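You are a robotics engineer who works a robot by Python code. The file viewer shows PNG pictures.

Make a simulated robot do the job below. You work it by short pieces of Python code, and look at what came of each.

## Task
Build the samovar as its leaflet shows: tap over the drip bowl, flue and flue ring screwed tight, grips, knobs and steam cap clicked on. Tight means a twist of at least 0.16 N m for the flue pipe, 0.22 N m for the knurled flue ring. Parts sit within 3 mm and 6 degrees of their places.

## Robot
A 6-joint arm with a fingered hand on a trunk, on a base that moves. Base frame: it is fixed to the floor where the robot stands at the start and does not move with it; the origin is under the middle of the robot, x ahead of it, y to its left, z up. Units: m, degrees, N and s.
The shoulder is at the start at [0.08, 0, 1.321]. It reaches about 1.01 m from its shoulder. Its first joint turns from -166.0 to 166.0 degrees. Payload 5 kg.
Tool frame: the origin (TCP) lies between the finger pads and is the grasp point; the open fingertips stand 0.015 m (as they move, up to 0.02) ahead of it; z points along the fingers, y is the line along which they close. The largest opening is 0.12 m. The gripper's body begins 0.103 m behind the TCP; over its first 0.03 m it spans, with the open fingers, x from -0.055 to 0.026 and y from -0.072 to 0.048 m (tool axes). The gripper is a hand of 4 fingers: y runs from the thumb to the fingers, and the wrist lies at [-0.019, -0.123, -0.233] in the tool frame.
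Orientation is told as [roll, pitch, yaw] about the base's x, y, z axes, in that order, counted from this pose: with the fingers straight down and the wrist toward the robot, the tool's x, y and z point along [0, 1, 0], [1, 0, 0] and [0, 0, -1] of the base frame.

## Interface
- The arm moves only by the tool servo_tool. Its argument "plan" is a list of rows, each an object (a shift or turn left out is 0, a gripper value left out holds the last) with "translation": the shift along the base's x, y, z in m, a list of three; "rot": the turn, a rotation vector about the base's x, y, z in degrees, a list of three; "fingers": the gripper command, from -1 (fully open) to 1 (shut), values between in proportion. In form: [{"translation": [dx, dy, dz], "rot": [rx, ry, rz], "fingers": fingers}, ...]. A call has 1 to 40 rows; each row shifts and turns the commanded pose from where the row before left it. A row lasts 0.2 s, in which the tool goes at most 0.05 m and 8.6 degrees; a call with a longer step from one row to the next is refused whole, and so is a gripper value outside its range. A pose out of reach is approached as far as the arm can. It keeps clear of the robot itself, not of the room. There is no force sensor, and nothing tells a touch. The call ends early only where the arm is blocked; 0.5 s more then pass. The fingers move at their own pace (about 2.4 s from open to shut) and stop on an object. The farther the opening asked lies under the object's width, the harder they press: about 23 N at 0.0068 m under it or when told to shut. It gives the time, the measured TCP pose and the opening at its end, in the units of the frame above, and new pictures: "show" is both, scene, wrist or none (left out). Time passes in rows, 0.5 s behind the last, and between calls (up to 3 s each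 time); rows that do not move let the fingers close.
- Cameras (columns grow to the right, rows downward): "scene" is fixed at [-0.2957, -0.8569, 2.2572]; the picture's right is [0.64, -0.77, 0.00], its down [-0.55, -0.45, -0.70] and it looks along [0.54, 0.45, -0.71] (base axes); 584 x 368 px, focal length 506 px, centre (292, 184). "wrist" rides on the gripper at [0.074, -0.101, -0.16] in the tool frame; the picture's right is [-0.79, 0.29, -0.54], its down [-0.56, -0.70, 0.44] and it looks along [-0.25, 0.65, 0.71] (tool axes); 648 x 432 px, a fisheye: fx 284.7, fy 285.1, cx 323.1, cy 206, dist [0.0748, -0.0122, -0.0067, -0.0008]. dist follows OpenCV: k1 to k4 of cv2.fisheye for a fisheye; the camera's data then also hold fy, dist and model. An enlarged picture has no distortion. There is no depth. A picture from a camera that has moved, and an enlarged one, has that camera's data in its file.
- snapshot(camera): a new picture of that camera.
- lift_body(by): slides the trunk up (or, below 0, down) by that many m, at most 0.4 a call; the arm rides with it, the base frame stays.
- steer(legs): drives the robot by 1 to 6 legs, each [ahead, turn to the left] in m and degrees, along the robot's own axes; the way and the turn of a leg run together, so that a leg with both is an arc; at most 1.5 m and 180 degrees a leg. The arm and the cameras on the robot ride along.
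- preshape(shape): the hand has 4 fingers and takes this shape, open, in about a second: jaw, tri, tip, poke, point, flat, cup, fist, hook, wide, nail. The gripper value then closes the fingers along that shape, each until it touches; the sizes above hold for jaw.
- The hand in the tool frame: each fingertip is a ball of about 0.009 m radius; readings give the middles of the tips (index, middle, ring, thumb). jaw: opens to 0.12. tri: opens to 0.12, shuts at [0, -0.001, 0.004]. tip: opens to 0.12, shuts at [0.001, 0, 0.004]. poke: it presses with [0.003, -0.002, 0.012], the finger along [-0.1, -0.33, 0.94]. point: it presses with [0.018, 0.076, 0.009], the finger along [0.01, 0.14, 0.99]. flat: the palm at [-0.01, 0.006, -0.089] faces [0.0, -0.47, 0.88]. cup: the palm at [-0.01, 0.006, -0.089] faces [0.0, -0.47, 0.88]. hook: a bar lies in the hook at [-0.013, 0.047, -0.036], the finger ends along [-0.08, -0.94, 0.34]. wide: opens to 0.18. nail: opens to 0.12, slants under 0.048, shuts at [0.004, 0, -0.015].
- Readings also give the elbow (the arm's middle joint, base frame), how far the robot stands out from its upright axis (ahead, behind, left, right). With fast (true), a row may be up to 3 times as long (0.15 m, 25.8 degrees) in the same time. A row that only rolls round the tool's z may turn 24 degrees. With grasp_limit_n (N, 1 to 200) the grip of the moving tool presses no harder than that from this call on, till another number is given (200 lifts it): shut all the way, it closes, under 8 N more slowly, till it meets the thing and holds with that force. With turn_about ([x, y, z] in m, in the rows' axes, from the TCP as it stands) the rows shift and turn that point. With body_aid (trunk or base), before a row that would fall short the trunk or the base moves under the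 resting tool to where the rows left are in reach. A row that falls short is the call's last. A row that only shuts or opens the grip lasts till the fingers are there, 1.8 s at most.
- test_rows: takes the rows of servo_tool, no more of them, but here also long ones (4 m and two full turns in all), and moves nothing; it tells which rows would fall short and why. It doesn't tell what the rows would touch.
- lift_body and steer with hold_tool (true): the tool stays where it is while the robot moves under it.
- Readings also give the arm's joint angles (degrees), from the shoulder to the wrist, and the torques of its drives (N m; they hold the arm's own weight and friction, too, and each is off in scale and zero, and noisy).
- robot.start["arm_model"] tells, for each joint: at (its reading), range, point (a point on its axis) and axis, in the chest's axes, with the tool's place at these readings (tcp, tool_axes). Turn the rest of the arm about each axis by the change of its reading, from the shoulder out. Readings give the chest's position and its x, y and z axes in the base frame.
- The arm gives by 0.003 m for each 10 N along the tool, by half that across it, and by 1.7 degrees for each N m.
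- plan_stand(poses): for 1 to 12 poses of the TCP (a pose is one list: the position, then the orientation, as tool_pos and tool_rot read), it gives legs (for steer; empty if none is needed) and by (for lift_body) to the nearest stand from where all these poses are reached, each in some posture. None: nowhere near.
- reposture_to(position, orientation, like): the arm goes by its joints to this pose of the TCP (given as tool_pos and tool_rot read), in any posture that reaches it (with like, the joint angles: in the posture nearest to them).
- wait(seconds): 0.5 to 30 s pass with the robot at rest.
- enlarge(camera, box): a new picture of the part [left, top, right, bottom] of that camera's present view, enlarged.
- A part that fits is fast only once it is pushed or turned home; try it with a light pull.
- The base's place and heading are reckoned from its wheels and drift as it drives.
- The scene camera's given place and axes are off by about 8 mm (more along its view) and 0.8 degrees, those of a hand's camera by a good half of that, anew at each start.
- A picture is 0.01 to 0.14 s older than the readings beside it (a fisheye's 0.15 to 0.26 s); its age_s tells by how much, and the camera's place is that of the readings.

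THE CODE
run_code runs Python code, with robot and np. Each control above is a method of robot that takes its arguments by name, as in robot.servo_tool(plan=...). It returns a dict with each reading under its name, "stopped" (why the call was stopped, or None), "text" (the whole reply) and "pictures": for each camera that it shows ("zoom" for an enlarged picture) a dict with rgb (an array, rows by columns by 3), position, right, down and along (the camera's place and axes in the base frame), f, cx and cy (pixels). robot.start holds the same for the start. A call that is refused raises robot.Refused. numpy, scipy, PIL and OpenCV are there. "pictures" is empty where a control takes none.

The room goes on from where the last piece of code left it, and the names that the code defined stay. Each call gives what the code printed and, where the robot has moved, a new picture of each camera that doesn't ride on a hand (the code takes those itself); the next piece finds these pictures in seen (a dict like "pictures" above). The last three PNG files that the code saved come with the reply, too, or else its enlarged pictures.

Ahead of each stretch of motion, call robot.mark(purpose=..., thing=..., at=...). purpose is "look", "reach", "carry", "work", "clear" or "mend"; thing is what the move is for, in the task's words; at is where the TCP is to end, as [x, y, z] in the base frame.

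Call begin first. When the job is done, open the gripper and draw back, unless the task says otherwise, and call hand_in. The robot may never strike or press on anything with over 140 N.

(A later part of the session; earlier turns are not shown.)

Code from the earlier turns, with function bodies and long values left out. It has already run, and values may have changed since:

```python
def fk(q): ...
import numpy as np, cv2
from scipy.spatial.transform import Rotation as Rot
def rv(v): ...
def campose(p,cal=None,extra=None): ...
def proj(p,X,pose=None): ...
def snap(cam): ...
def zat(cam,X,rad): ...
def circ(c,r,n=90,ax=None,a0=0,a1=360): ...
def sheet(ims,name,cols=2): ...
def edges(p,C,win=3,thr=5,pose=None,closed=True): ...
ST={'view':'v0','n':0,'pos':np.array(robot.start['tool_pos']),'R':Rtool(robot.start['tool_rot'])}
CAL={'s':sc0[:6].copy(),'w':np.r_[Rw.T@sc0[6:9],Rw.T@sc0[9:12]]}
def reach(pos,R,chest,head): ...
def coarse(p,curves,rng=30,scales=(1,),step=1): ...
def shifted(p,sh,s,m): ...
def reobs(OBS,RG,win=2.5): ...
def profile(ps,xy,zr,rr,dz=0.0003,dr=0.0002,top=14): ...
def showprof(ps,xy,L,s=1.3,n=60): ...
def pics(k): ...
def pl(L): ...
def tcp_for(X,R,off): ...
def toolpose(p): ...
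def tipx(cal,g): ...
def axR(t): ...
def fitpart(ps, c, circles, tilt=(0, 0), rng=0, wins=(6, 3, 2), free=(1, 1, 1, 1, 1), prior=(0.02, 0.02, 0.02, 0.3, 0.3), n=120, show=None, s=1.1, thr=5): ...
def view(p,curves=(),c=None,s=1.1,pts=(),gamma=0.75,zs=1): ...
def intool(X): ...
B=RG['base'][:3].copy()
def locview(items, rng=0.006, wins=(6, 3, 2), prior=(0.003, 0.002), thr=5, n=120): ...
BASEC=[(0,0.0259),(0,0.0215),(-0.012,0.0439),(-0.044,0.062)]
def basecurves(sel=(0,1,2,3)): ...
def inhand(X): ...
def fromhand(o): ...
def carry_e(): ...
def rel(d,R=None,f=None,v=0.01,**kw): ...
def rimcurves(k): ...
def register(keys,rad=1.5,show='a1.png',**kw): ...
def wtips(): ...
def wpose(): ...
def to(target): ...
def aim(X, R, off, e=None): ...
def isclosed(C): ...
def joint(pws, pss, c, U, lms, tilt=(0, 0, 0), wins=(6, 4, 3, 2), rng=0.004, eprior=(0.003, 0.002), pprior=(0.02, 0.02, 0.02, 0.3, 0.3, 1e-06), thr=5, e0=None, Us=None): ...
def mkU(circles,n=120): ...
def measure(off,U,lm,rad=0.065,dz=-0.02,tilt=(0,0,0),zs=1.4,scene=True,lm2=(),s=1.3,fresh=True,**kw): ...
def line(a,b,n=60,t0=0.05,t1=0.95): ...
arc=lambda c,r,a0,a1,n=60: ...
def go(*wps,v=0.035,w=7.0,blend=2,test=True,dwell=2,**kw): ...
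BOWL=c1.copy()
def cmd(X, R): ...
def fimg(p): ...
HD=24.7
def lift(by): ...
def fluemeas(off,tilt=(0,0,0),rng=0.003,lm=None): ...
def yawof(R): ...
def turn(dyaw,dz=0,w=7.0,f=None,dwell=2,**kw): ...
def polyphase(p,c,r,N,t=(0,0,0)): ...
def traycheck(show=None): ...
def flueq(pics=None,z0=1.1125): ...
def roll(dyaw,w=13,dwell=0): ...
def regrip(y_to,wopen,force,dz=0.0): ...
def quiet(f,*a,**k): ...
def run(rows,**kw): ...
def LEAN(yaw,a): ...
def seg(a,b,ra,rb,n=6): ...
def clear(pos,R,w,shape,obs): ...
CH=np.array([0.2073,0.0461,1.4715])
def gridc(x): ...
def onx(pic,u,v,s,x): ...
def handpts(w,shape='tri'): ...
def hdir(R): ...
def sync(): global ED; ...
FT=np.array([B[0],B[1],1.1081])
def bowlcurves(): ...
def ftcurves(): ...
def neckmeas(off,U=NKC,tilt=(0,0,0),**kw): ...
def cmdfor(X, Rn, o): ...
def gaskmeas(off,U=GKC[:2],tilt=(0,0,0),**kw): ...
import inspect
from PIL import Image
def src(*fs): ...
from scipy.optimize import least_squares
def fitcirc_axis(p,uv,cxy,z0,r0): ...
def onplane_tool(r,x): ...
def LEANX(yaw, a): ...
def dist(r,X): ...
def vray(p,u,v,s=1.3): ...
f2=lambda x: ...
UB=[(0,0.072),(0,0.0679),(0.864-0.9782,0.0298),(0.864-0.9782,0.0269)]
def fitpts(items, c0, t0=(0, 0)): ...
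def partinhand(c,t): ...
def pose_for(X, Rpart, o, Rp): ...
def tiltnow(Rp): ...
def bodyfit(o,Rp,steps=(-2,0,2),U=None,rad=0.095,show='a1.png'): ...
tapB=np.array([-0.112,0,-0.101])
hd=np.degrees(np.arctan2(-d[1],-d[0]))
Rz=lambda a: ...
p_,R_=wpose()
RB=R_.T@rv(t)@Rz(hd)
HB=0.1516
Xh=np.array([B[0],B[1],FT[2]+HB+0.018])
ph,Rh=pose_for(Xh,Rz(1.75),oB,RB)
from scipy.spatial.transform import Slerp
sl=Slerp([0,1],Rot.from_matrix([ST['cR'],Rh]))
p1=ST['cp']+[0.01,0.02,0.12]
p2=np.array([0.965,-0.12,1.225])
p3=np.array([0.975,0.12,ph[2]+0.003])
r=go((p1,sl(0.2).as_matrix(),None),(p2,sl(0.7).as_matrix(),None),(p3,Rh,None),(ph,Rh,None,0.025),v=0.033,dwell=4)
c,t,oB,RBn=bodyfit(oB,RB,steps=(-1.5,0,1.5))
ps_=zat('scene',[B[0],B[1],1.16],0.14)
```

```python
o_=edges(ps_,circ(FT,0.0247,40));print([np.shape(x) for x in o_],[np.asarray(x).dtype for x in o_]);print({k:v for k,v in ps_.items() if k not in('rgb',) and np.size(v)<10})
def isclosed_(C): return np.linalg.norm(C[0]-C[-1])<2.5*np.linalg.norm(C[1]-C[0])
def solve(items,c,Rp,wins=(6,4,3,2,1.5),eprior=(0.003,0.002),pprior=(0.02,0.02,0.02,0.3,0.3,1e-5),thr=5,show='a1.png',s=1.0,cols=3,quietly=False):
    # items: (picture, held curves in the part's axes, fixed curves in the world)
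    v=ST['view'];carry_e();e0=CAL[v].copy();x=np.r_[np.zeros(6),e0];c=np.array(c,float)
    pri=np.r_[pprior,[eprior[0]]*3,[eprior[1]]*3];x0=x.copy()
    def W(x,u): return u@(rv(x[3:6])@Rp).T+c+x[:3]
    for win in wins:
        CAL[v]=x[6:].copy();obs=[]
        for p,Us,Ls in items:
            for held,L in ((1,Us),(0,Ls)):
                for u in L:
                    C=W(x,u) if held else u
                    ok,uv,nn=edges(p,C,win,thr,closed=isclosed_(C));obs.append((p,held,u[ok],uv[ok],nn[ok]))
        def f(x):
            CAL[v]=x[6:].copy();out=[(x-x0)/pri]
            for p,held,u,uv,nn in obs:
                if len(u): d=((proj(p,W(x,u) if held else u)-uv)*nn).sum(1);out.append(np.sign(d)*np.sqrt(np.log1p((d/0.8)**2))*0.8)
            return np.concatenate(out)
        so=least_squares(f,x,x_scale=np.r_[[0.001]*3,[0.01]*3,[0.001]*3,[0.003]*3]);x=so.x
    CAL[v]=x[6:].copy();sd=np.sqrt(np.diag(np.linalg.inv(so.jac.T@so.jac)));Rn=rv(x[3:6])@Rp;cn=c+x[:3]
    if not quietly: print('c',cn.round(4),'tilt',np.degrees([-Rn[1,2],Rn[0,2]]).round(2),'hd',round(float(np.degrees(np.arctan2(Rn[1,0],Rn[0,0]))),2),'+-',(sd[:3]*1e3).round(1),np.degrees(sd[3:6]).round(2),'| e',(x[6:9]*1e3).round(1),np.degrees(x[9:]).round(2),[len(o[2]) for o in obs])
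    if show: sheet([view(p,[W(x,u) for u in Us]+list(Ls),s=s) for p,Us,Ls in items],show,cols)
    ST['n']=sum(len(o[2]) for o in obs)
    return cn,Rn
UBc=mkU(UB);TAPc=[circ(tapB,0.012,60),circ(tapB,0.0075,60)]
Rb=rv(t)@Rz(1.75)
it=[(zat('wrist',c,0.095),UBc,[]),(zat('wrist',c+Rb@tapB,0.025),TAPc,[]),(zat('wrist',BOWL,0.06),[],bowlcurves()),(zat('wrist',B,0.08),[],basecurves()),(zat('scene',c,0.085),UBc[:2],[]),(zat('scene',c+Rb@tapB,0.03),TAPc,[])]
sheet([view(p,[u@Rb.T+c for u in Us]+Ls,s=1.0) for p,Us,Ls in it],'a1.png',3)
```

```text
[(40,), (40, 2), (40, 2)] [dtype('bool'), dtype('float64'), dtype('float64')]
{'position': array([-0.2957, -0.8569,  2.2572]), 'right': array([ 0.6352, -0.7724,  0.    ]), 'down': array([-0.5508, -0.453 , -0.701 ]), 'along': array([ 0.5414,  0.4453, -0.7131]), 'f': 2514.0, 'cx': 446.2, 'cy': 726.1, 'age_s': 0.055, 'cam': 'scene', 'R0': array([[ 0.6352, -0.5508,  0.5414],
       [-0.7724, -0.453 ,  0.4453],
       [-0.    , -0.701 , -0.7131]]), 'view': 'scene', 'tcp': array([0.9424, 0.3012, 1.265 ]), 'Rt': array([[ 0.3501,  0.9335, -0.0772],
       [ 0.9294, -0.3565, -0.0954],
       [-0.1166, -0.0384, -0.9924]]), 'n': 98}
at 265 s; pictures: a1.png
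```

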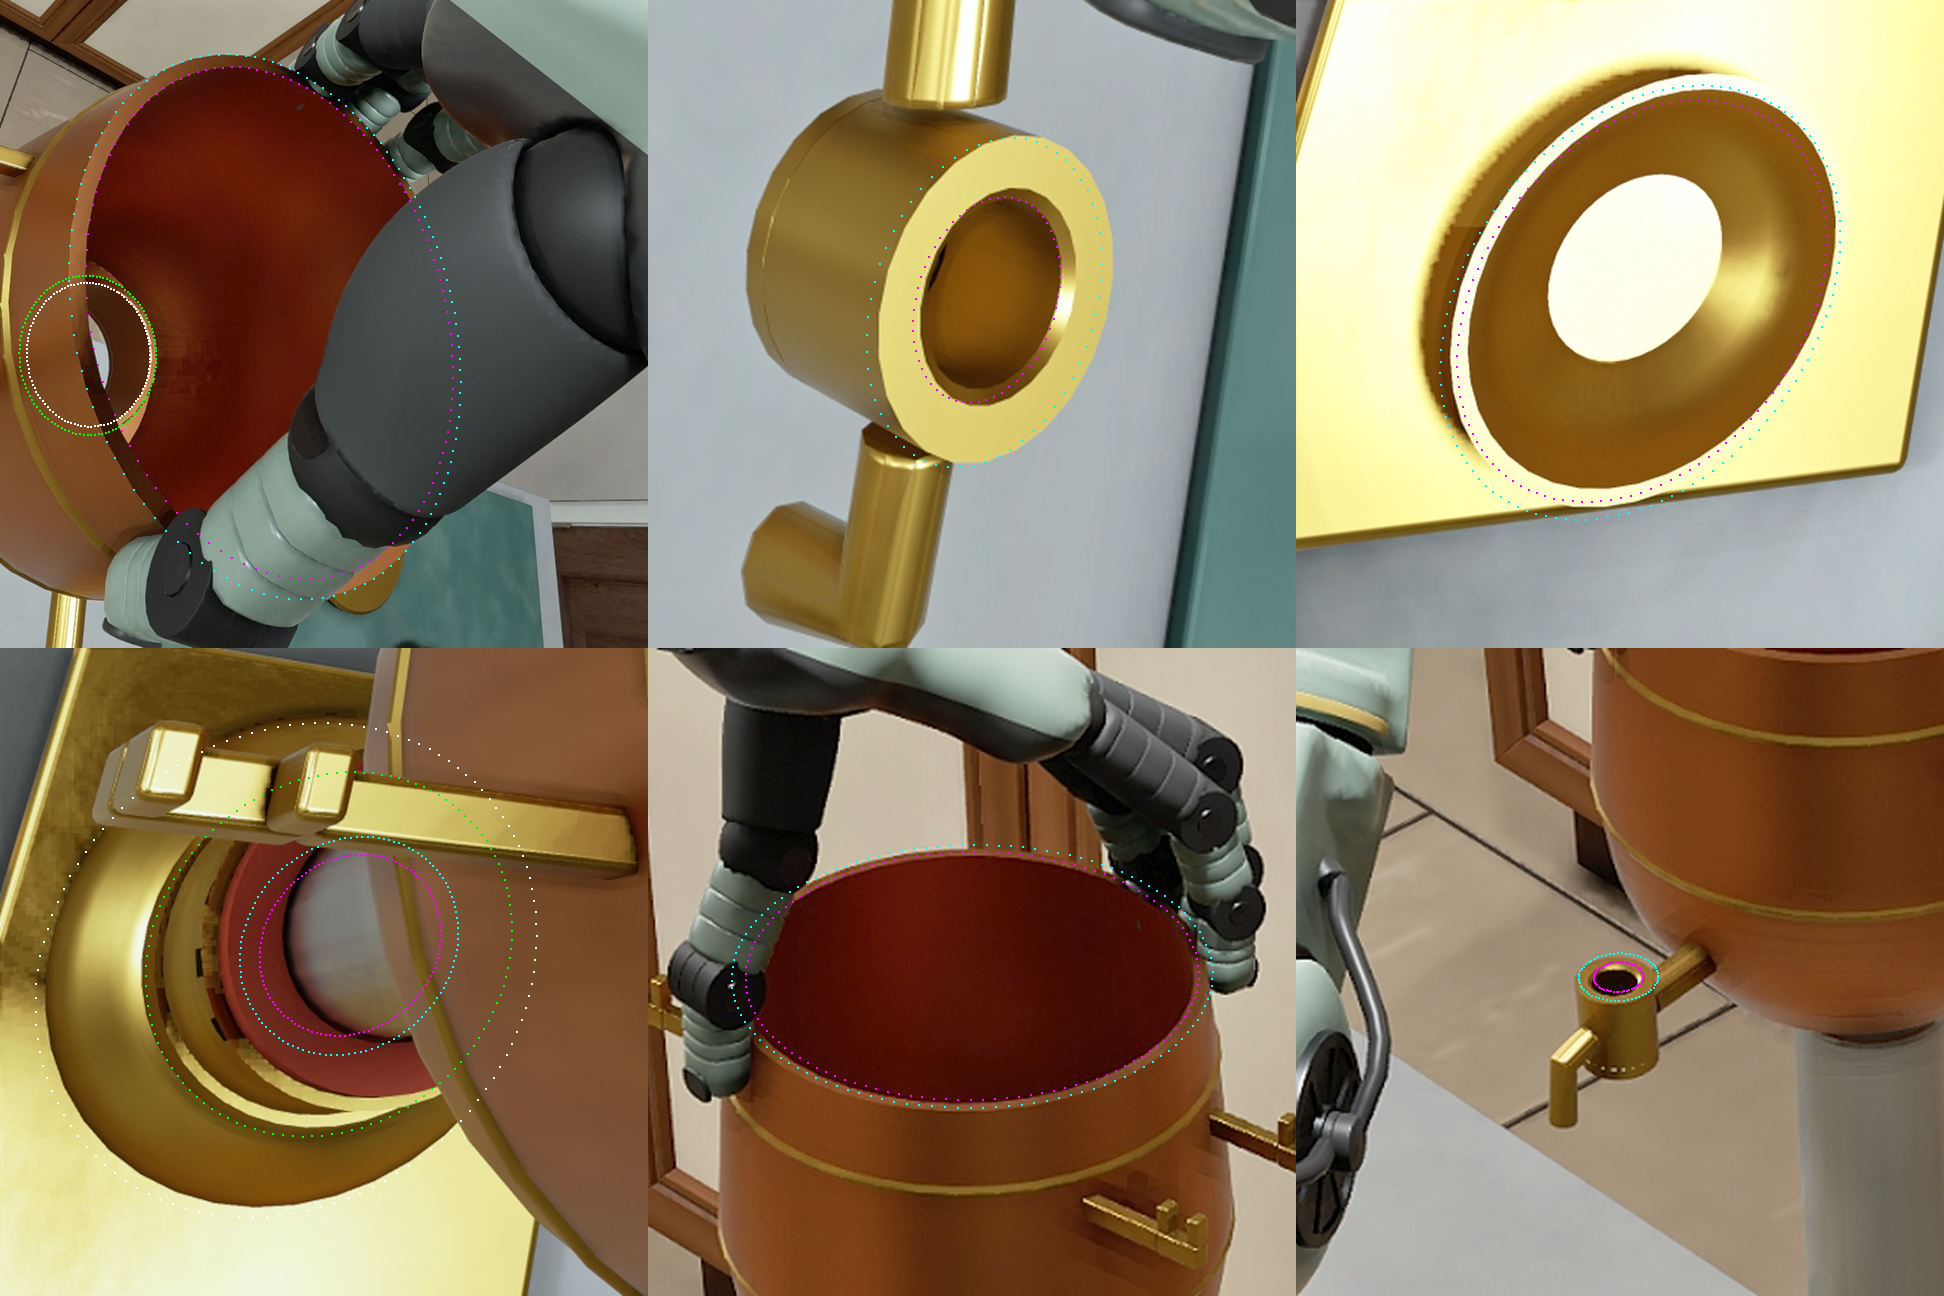

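```python
TAPc=[circ(tapB,0.012,60),circ(tapB,0.0079,60)]
o,Rp=oB,wpose()[1].T@Rb
locview([(it[2][0],bowlcurves())],rng=0.005)
c=fromhand(o);Rb=wpose()[1]@Rp
it=[(it[0][0],UBc,[]),(it[1][0],TAPc,[]),(it[2][0],[],bowlcurves()),(it[3][0],[],[circ(B+[0,0,BASEC[3][0]],BASEC[3][1],60,a0=70,a1=230)]),(it[4][0],UBc[:2],[]),(it[5][0],TAPc,[])]
c,Rb=solve(it,c,Rb,wins=(12,8,5,3,2,1.5),pprior=(0.02,0.02,0.02,0.3,0.3,0.3))
print('bottom',c+Rb@[0,0,-HB],'sleeve low',c+Rb@[0,0,-0.1455],FT)
```

```text
view v98 mm [-0.3  4.4 -2.9] deg [ 0.05 -0.01 -0.01] +- [0.8 0.8 0.8] [57, 120]
c [0.9485 0.2968 1.2755] tilt [ 1.48 -0.45] hd 2.3 +- [0.2 0.2 0.2] [0.03 0.03 0.04] | e [ 0.9  4.9 -3.6] [-0.02  0.17  0.03] [75, 70, 57, 56, 60, 57, 64, 120, 60, 98, 102, 57, 53]
bottom [0.9497 0.3007 1.1239] sleeve low [0.9496 0.3005 1.13  ] [0.9492 0.2928 1.1081]
at 265 s; pictures: a1.png
```

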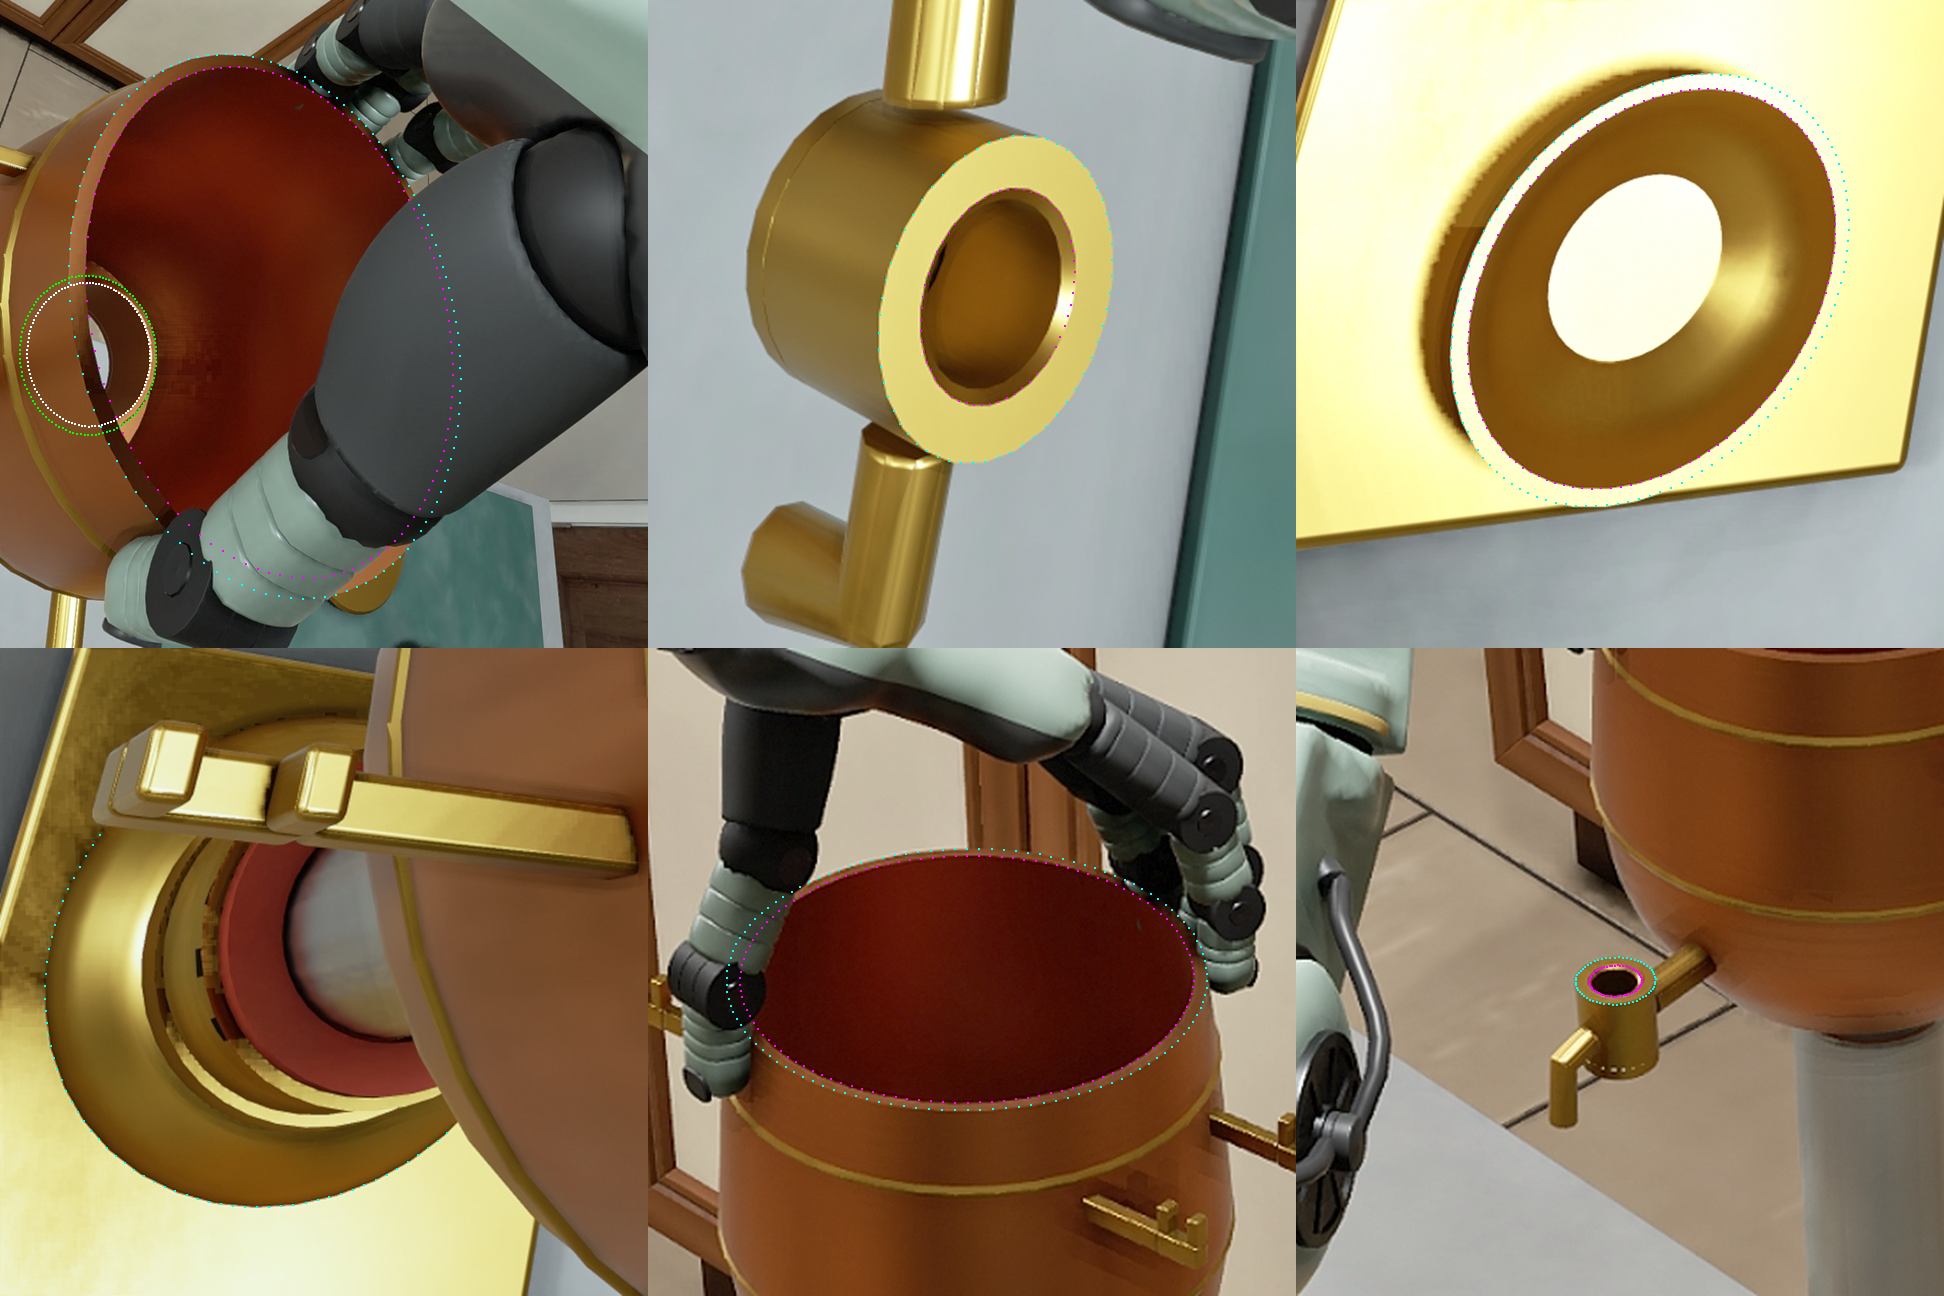

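```python
def bodysolve(o,Rp,wins=(10,6,4,3,2,1.5),sleeve=True,base=True,**kw):
    carry_e();p,R=wpose();c=p+R@o;Rb=R@Rp
    it=[(zat('wrist',c,0.095),UBc if sleeve else UBc[:2],[]),(zat('wrist',c+Rb@tapB,0.025),TAPc,[]),(zat('wrist',BOWL,0.06),[],bowlcurves()),(zat('scene',c,0.085),UBc[:2],[]),(zat('scene',c+Rb@tapB,0.03),TAPc,[])]
    if base: it.append((zat('wrist',B,0.08),[],[circ(B+[0,0,BASEC[3][0]],BASEC[3][1],60,a0=80,a1=200)]))
    c,Rb=solve(it,c,Rb,wins=wins,pprior=(0.02,0.02,0.02,0.3,0.3,0.3),**kw)
    p,R=wpose();o,Rp=R.T@(c-p),R.T@Rb
    print('in hand',o,np.degrees(Rp[:2,2]).round(1),'bore off mm',((c+Rb@[0,0,-0.1455]-FT)*1e3).round(1))
    return c,Rb,o,Rp
p_,R_=wpose();oB,RB=R_.T@(c-p_),R_.T@Rb
d=FT-(c+Rb@[0,0,-0.1455]);d[2]=-0.011
r=go((ST['cp']+d,Rz(-0.5)@ST['cR'],None),v=0.004,dwell=3);print(r['fingertips'])
c,Rb,oB,RB=bodysolve(oB,RB)
```

```text
[v930] t=266.9 pos [0.9428, 0.2942, 1.2537] rot [-6.7, 2.1, -21.2] open 0.151 | dev mm [0.7 0.3 3.8] deg [0.  0.1 0.1] | q [-0.6, 55.2, 0.0, 81.3, -31.0, -111.6, 26.2] tq [-0.14, 31.91, -0.79, 11.97, -1.05, 2.0, -0.01]  
[[0.008, 0.085, -0.0062], [-0.0138, 0.0882, -0.0088], [-0.0364, 0.0831, -0.0071], [0.0, -0.0697, -0.001]]
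c [0.9487 0.2877 1.2643] tilt [ 1.62 -0.46] hd 1.83 +- [0.2 0.2 0.2] [0.03 0.03 0.04] | e [ 1.3  4.9 -3.1] [-0.01  0.05  0.02] [74, 69, 56, 57, 60, 58, 64, 120, 99, 104, 56, 52, 60]
in hand [-0.0104  0.0076 -0.0146] [-8.2 -2. ] bore off mm [ 0.7 -1.  10.8]
at 267 s; pictures: scene, a1.png
```

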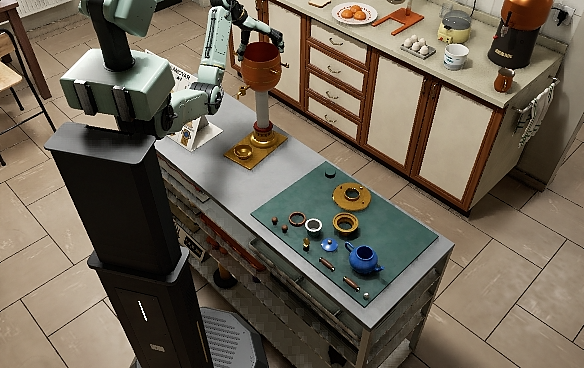

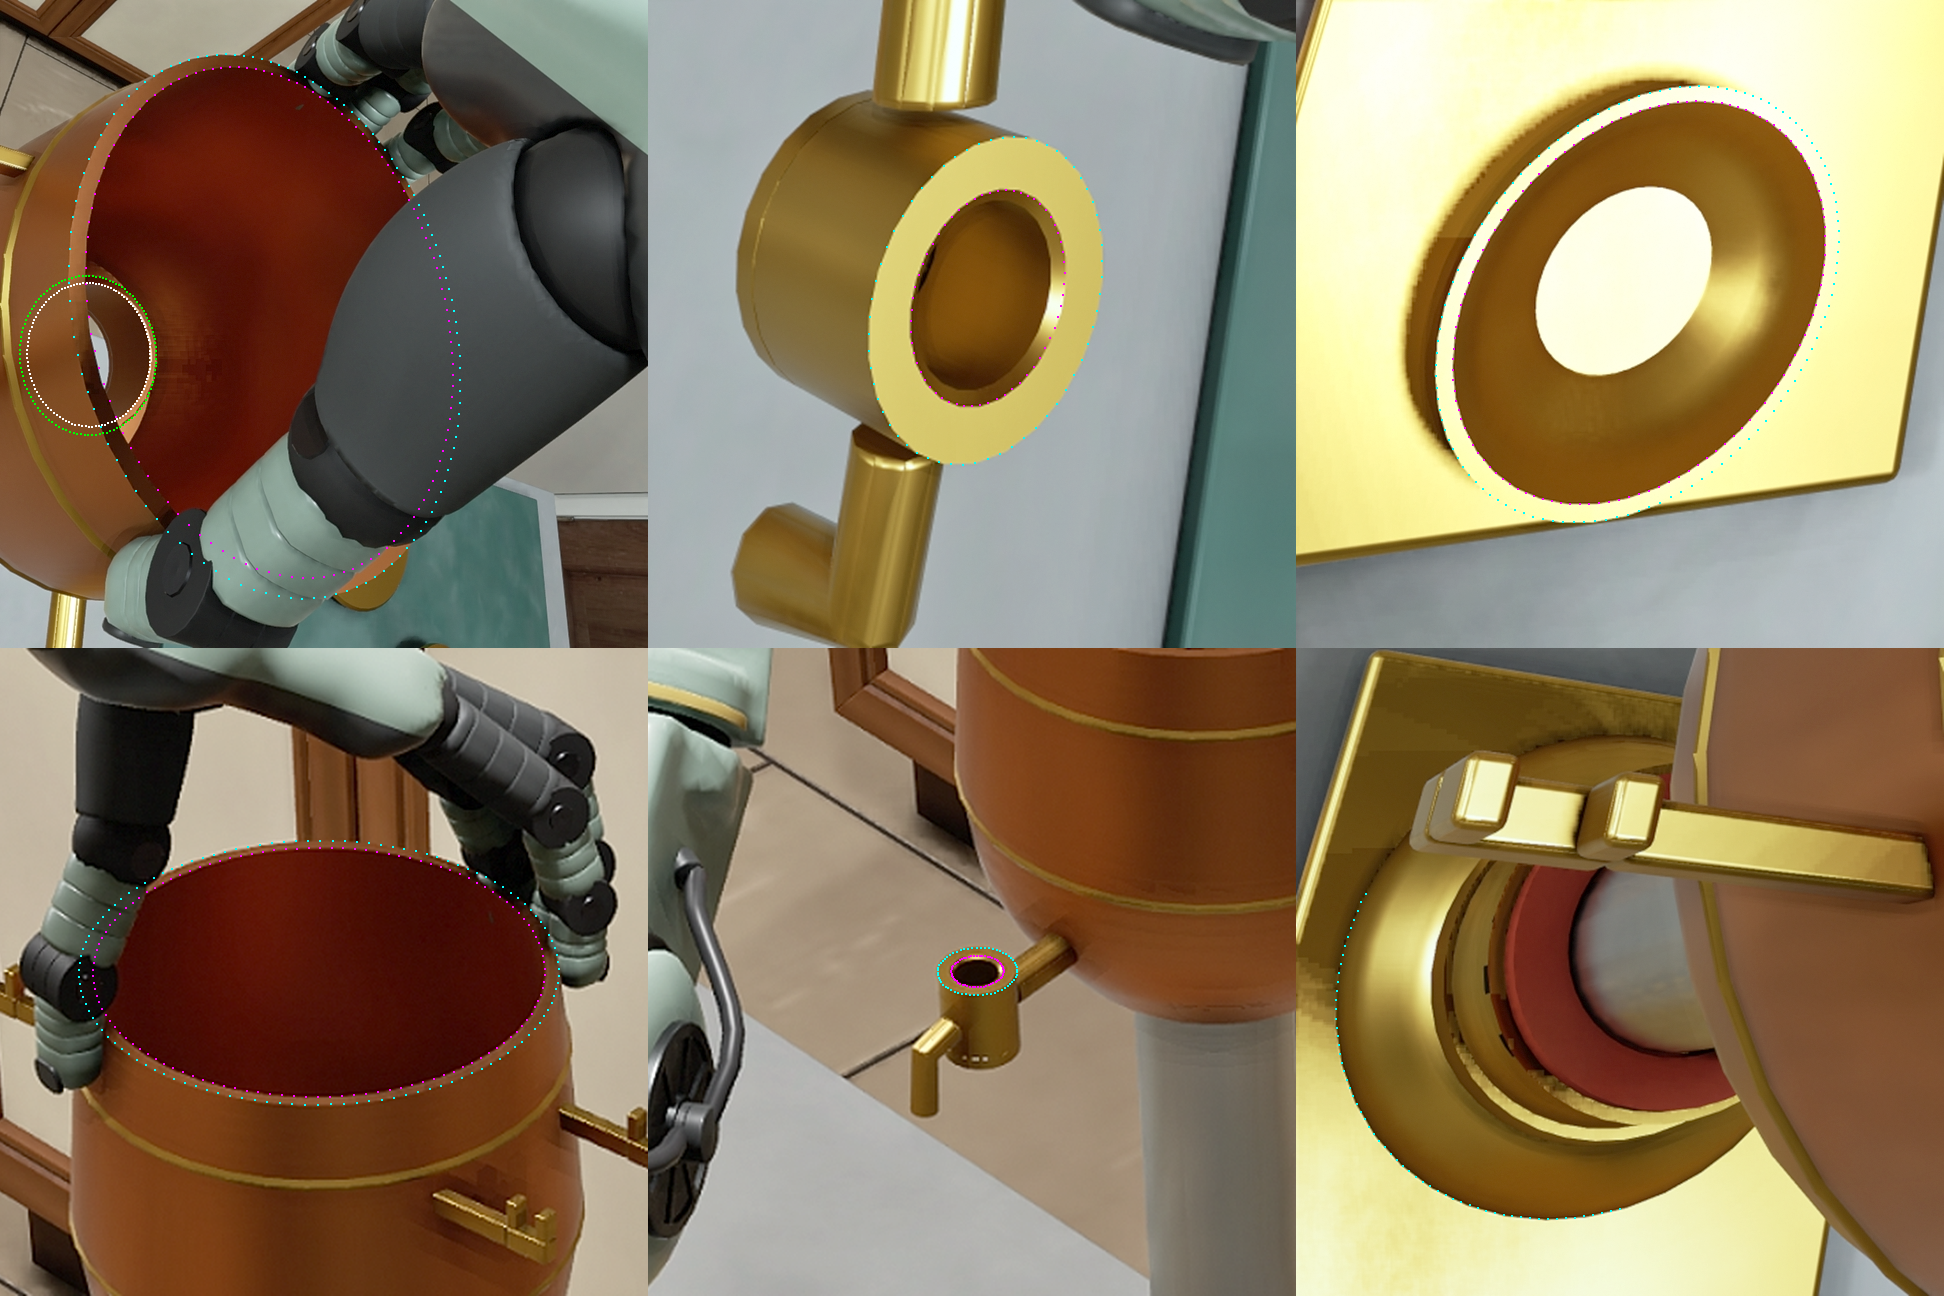

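```python
s_=inspect.getsource(solve).replace("ST['n']=","ST['nin']=");exec(s_);ST['n']=1000
p0_=ST['cp'].copy()
r=go((p0_+[-0.0007,0.0012,-0.004],ST['cR'],None,0.003),(p0_+[-0.0009,0.0016,-0.028],ST['cR'],None),v=0.004,dwell=3);print(r['fingertips'])
c,Rb,oB,RB=bodysolve(oB,RB)
```

```text
[v1001] t=269.6 pos [0.9423, 0.2949, 1.2252] rot [-6.7, 2.1, -21.2] open 0.1505 | dev mm [ 1.1 -0.6  3.3] deg [0.  0.1 0.1] | q [-0.7, 52.5, 0.0, 81.5, -30.6, -109.5, 27.7] tq [-0.56, 31.61, -0.63, 12.58, -1.2, 1.99, 0.0]  
[[0.008, 0.085, -0.0062], [-0.0138, 0.0882, -0.0088], [-0.0364, 0.0831, -0.0071], [0.0016, -0.07, 0.0001]]
c [0.9485 0.2893 1.2355] tilt [ 2.09 -0.6 ] hd 1.64 +- [0.2 0.2 0.2] [0.03 0.03 0.04] | e [ 0.5  4.9 -3.2] [0.01 0.08 0.02] [76, 70, 57, 54, 60, 56, 73, 120, 101, 99, 59, 53, 59]
in hand [-0.0102  0.0077 -0.0144] [-8.8 -2. ] bore off mm [  0.8   1.8 -18. ]
at 270 s; pictures: scene, a1.png
```

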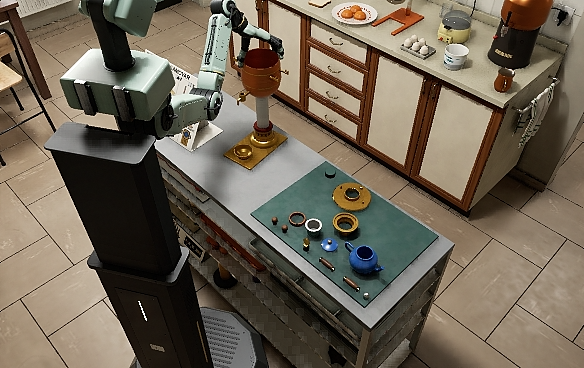

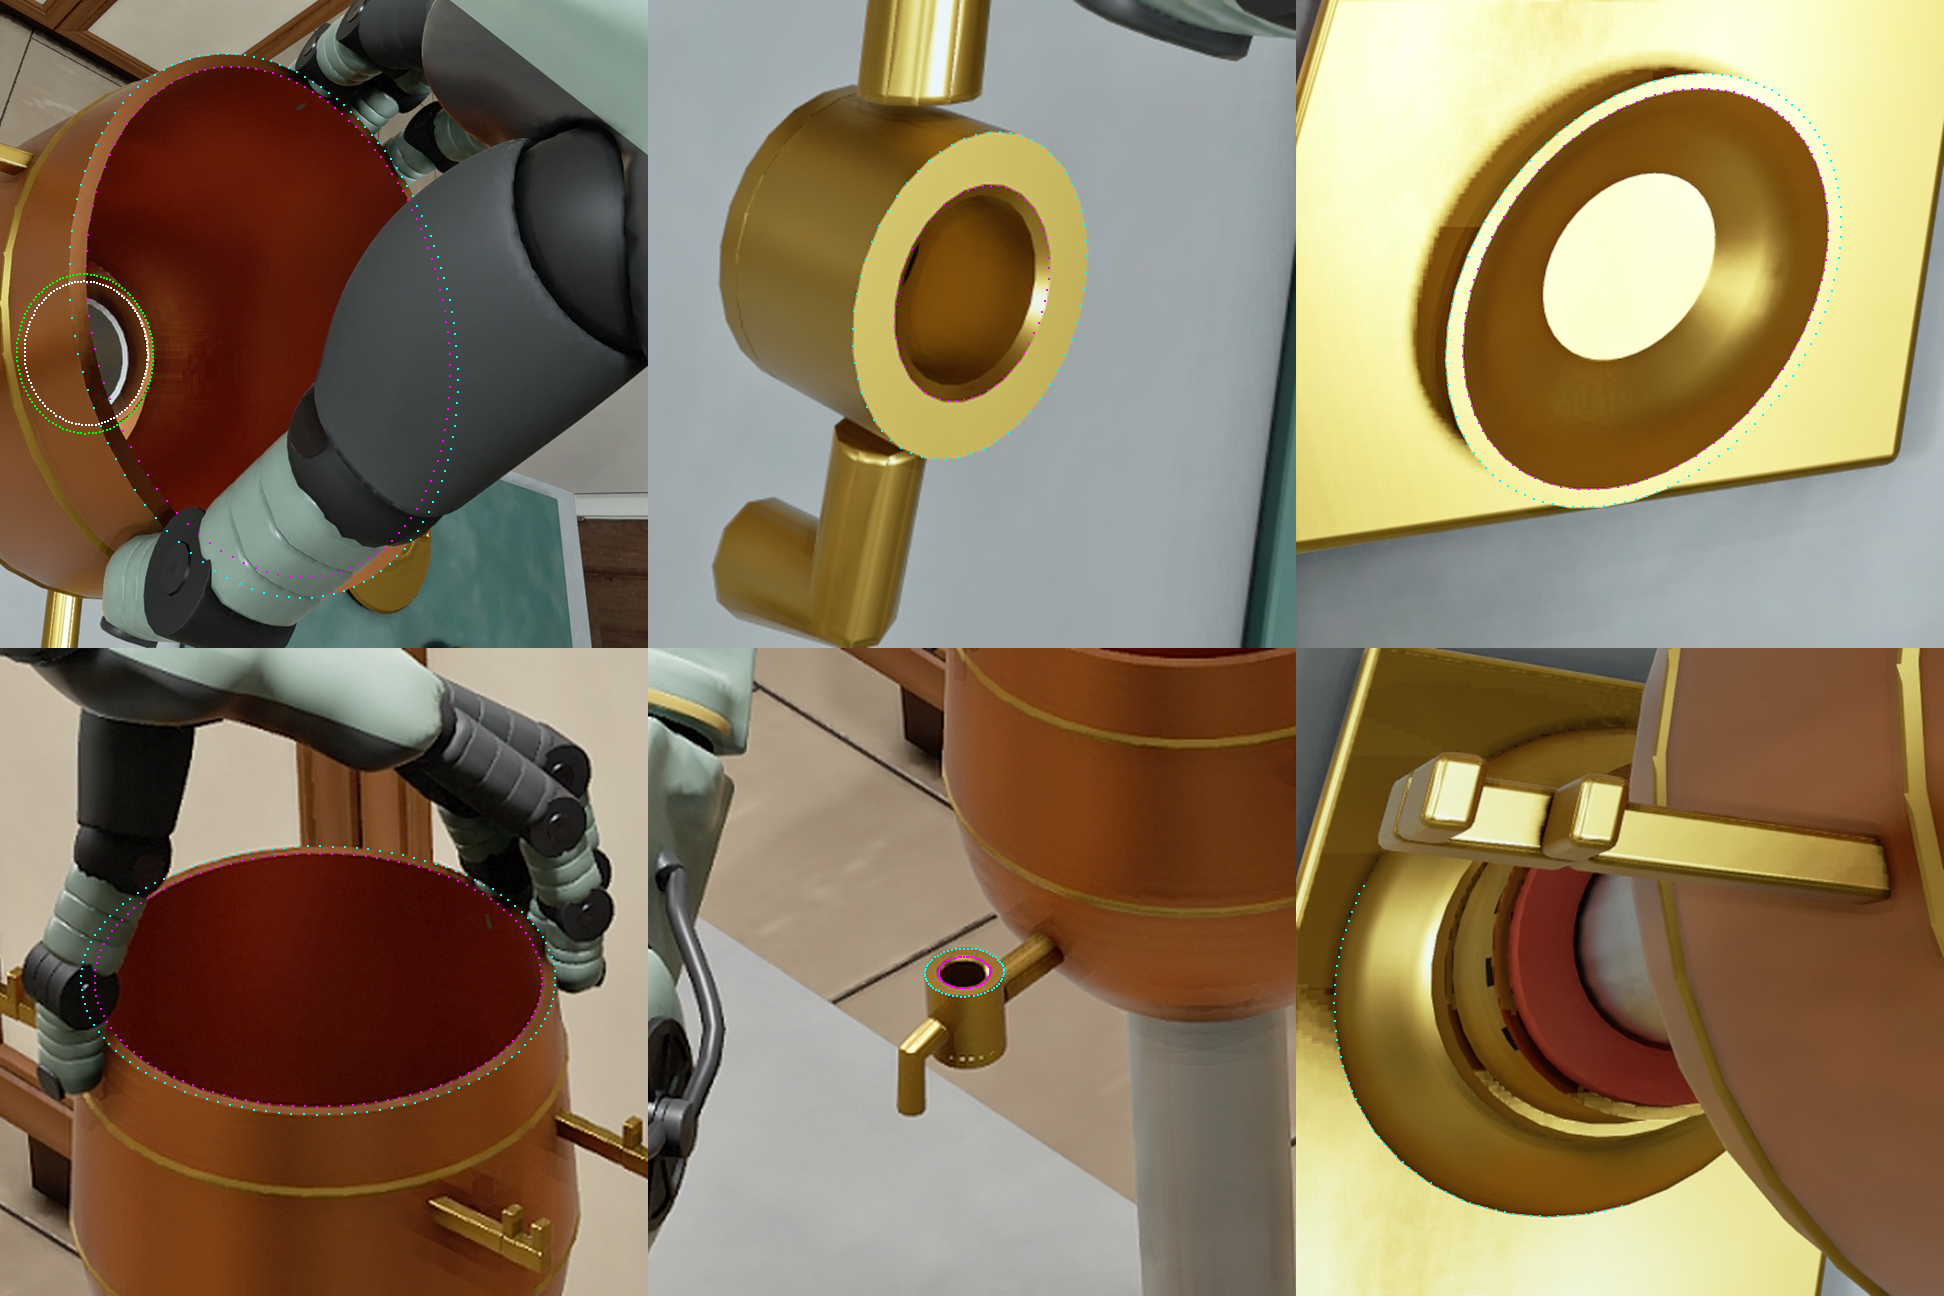

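```python
p0_=ST['cp'].copy()
r=go((p0_+[0.0005,0.0025,-0.025],ST['cR'],None,0.006),(p0_+[0.0007,0.0035,-0.075],ST['cR'],None),v=0.011,dwell=0);print(r['fingertips'])
assert ST['pos'][2]-ST['cp'][2]<0.0065
r=go((p0_+[0.0007,0.0035,-0.146],ST['cR'],None),v=0.013,dwell=3);print(r['fingertips'])
c,Rb,oB,RB=bodysolve(oB,RB,sleeve=False,base=False)
```

```text
[v1002] t=272.2 pos [0.9428, 0.2986, 1.1484] rot [-6.8, 2.1, -21.2] open 0.1505 | dev mm [ 0.9 -0.4  1.5] deg [-0.1  0.1  0.1] | q [-1.1, 46.4, 0.0, 79.6, -29.7, -102.7, 32.0] tq [-0.57, 29.7, -0.53, 13.57, -1.12, 1.85, 0.18]  
[[0.008, 0.085, -0.0062], [-0.0138, 0.0882, -0.0088], [-0.0364, 0.0831, -0.0071], [0.0016, -0.07, 0.0001]]
[v1003] t=274.5 pos [0.9425, 0.3004, 1.0785] rot [-6.7, 2.1, -21.3] open 0.151 | dev mm [0.6 1.4 2.6] deg [ 0.   0.1 -0. ] | q [-1.1, 41.8, 0.0, 75.7, -29.0, -95.2, 36.3] tq [-1.54, 29.92, -0.77, 14.77, -1.4, 1.81, -0.03]  
[[0.008, 0.085, -0.0062], [-0.0138, 0.0882, -0.0088], [-0.0349, 0.0834, -0.0074], [0.0003, -0.0688, -0.0005]]
c [0.948  0.2921 1.0885] tilt [ 0.89 -0.62] hd 1.0 +- [0.2 0.2 0.2] [0.06 0.04 0.1 ] | e [ 0.6  3.6 -3.5] [-0.04  0.03  0.03] [74, 67, 8, 17, 89, 108, 96, 104, 56, 48]
in hand [-0.0104  0.0081 -0.0141] [-7.7 -2.4] bore off mm [   0.5    1.6 -165. ]
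at 275 s; pictures: scene, a1.png
```

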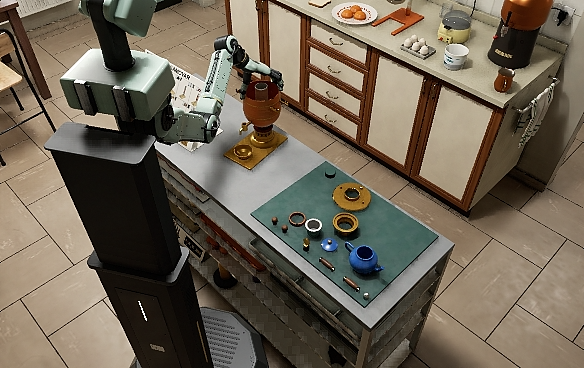

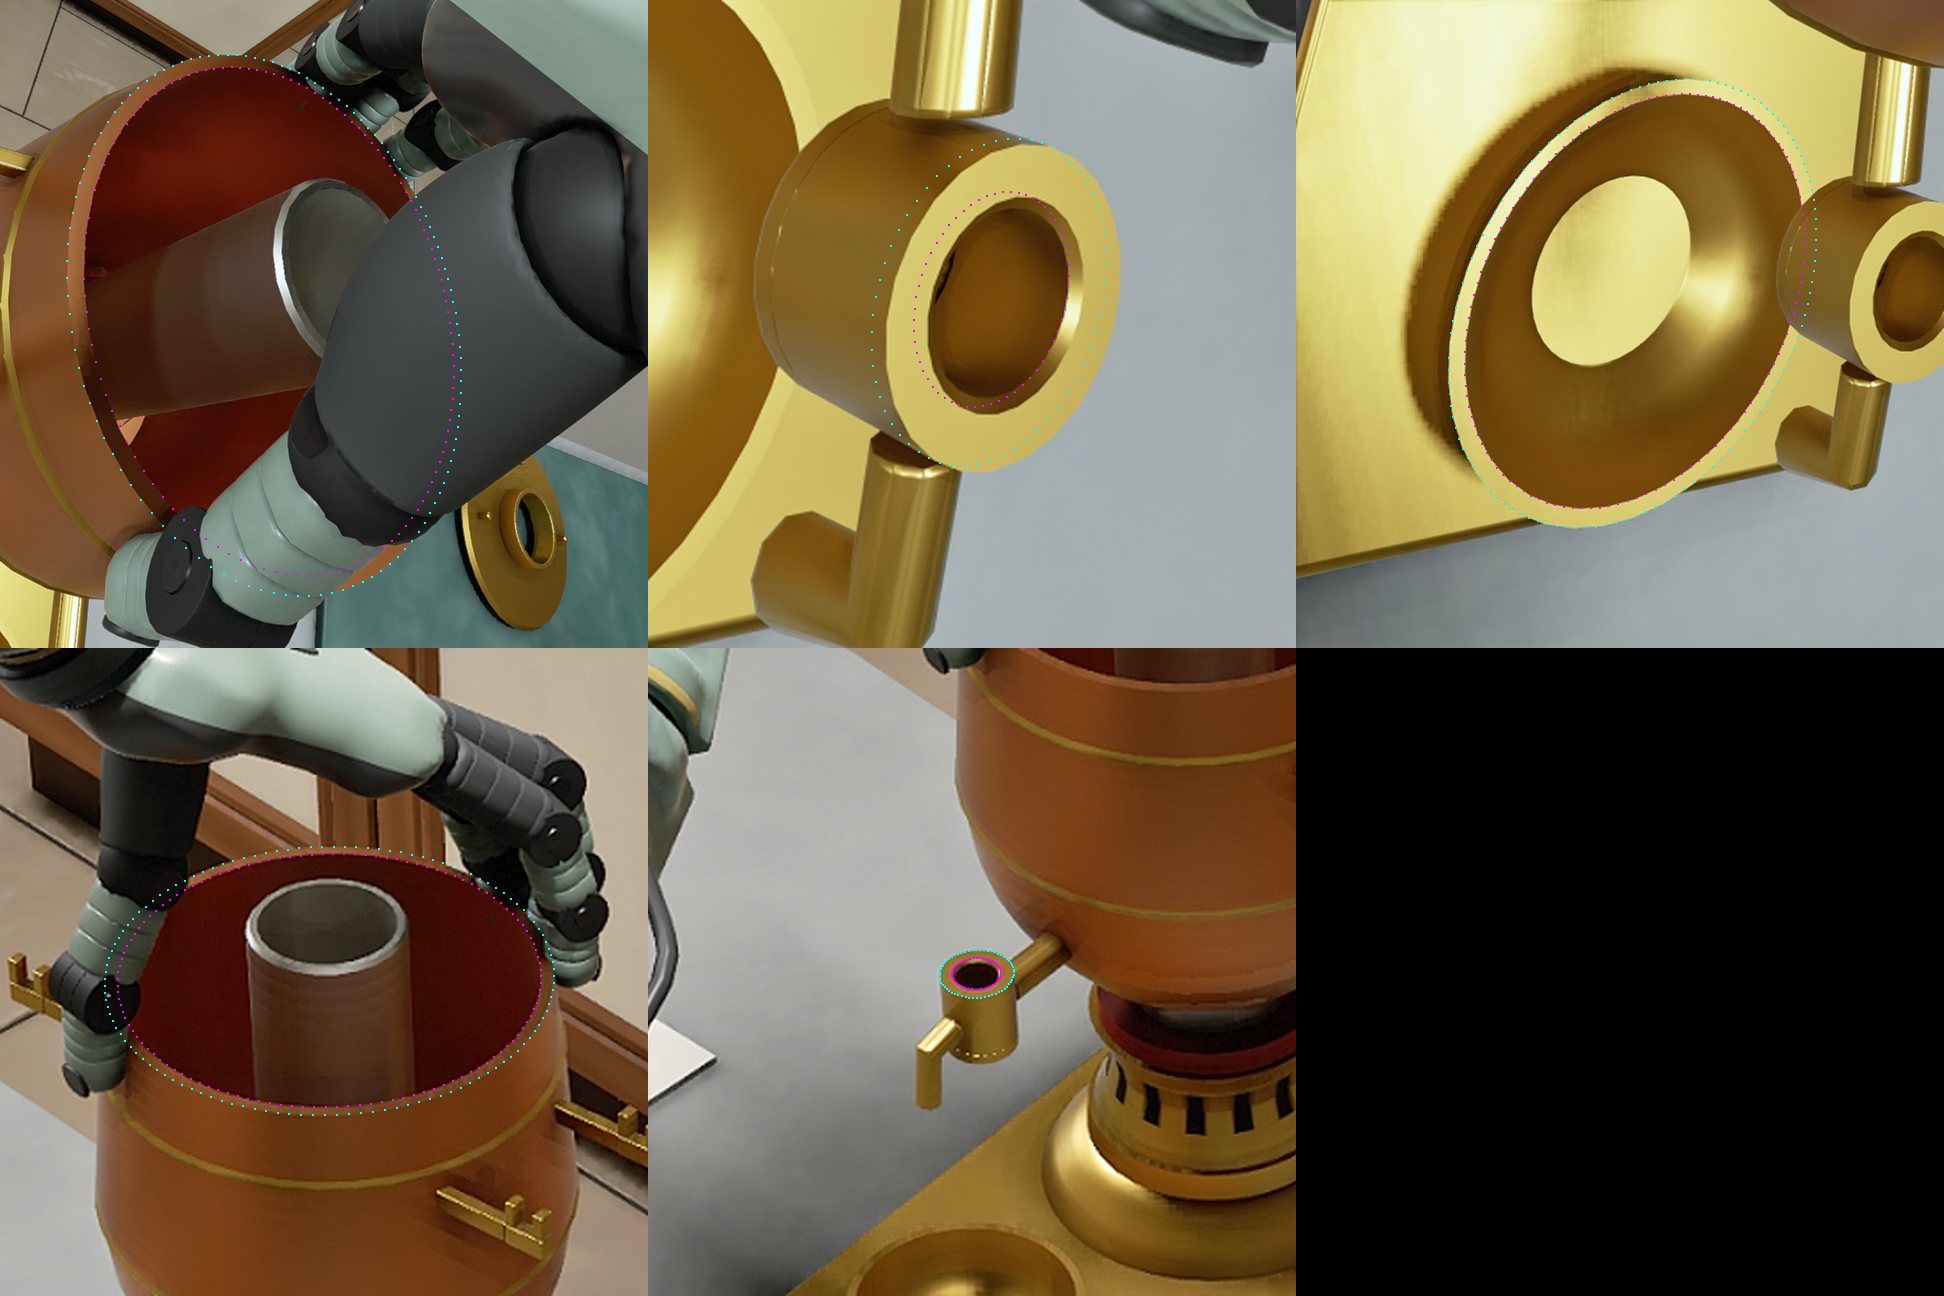

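```python
def bodysolve2(c,Rb,wins=(18,12,8,5,3,2,1.5),held=True):
    it=[(zat('wrist',c,0.095),UBc[:2],[]),(zat('wrist',c+Rb@tapB,0.025),TAPc,[]),(zat('wrist',BOWL,0.06),[],bowlcurves()),(zat('scene',c,0.085),UBc[:2],[]),(zat('scene',c+Rb@tapB,0.03),TAPc,[])]
    c,Rb=solve([(it[1][0],TAPc,[]),it[2],it[4]],c,Rb,wins=wins[:3],pprior=(0.001,0.001,0.001,0.01,0.01,0.03),show=None)
    c,Rb=solve(it,c,Rb,wins=wins[3:],pprior=(0.02,0.02,0.02,0.3,0.3,0.3))
    p,R=wpose();o,Rp=R.T@(c-p),R.T@Rb
    print('in hand',o,np.degrees(Rp[:2,2]).round(1),'bore off mm',((c+Rb@[0,0,-0.1455]-FT)*1e3).round(1))
    return c,Rb,o,Rp
c,Rb,oB,RB=bodysolve2(c,Rb)
```

```text
c [0.9478 0.2921 1.0889] tilt [ 0.9  -0.45] hd 1.36 +- [0.4 1.  0.4] [0.2  0.2  0.53] | e [ 0.3  4.  -3.5] [-0.12 -0.05  0.05] [60, 60, 88, 111, 60, 60]
c [0.9475 0.2918 1.089 ] tilt [ 0.9  -0.54] hd 1.38 +- [0.2 0.2 0.2] [0.06 0.04 0.1 ] | e [ 0.2  3.2 -3.3] [-0.04 -0.11 -0.19] [74, 66, 60, 60, 87, 108, 96, 103, 56, 48]
in hand [-0.0104  0.0081 -0.0143] [-7.6 -2.2] bore off mm [  -0.3    1.3 -164.5]
at 275 s; pictures: a1.png
```

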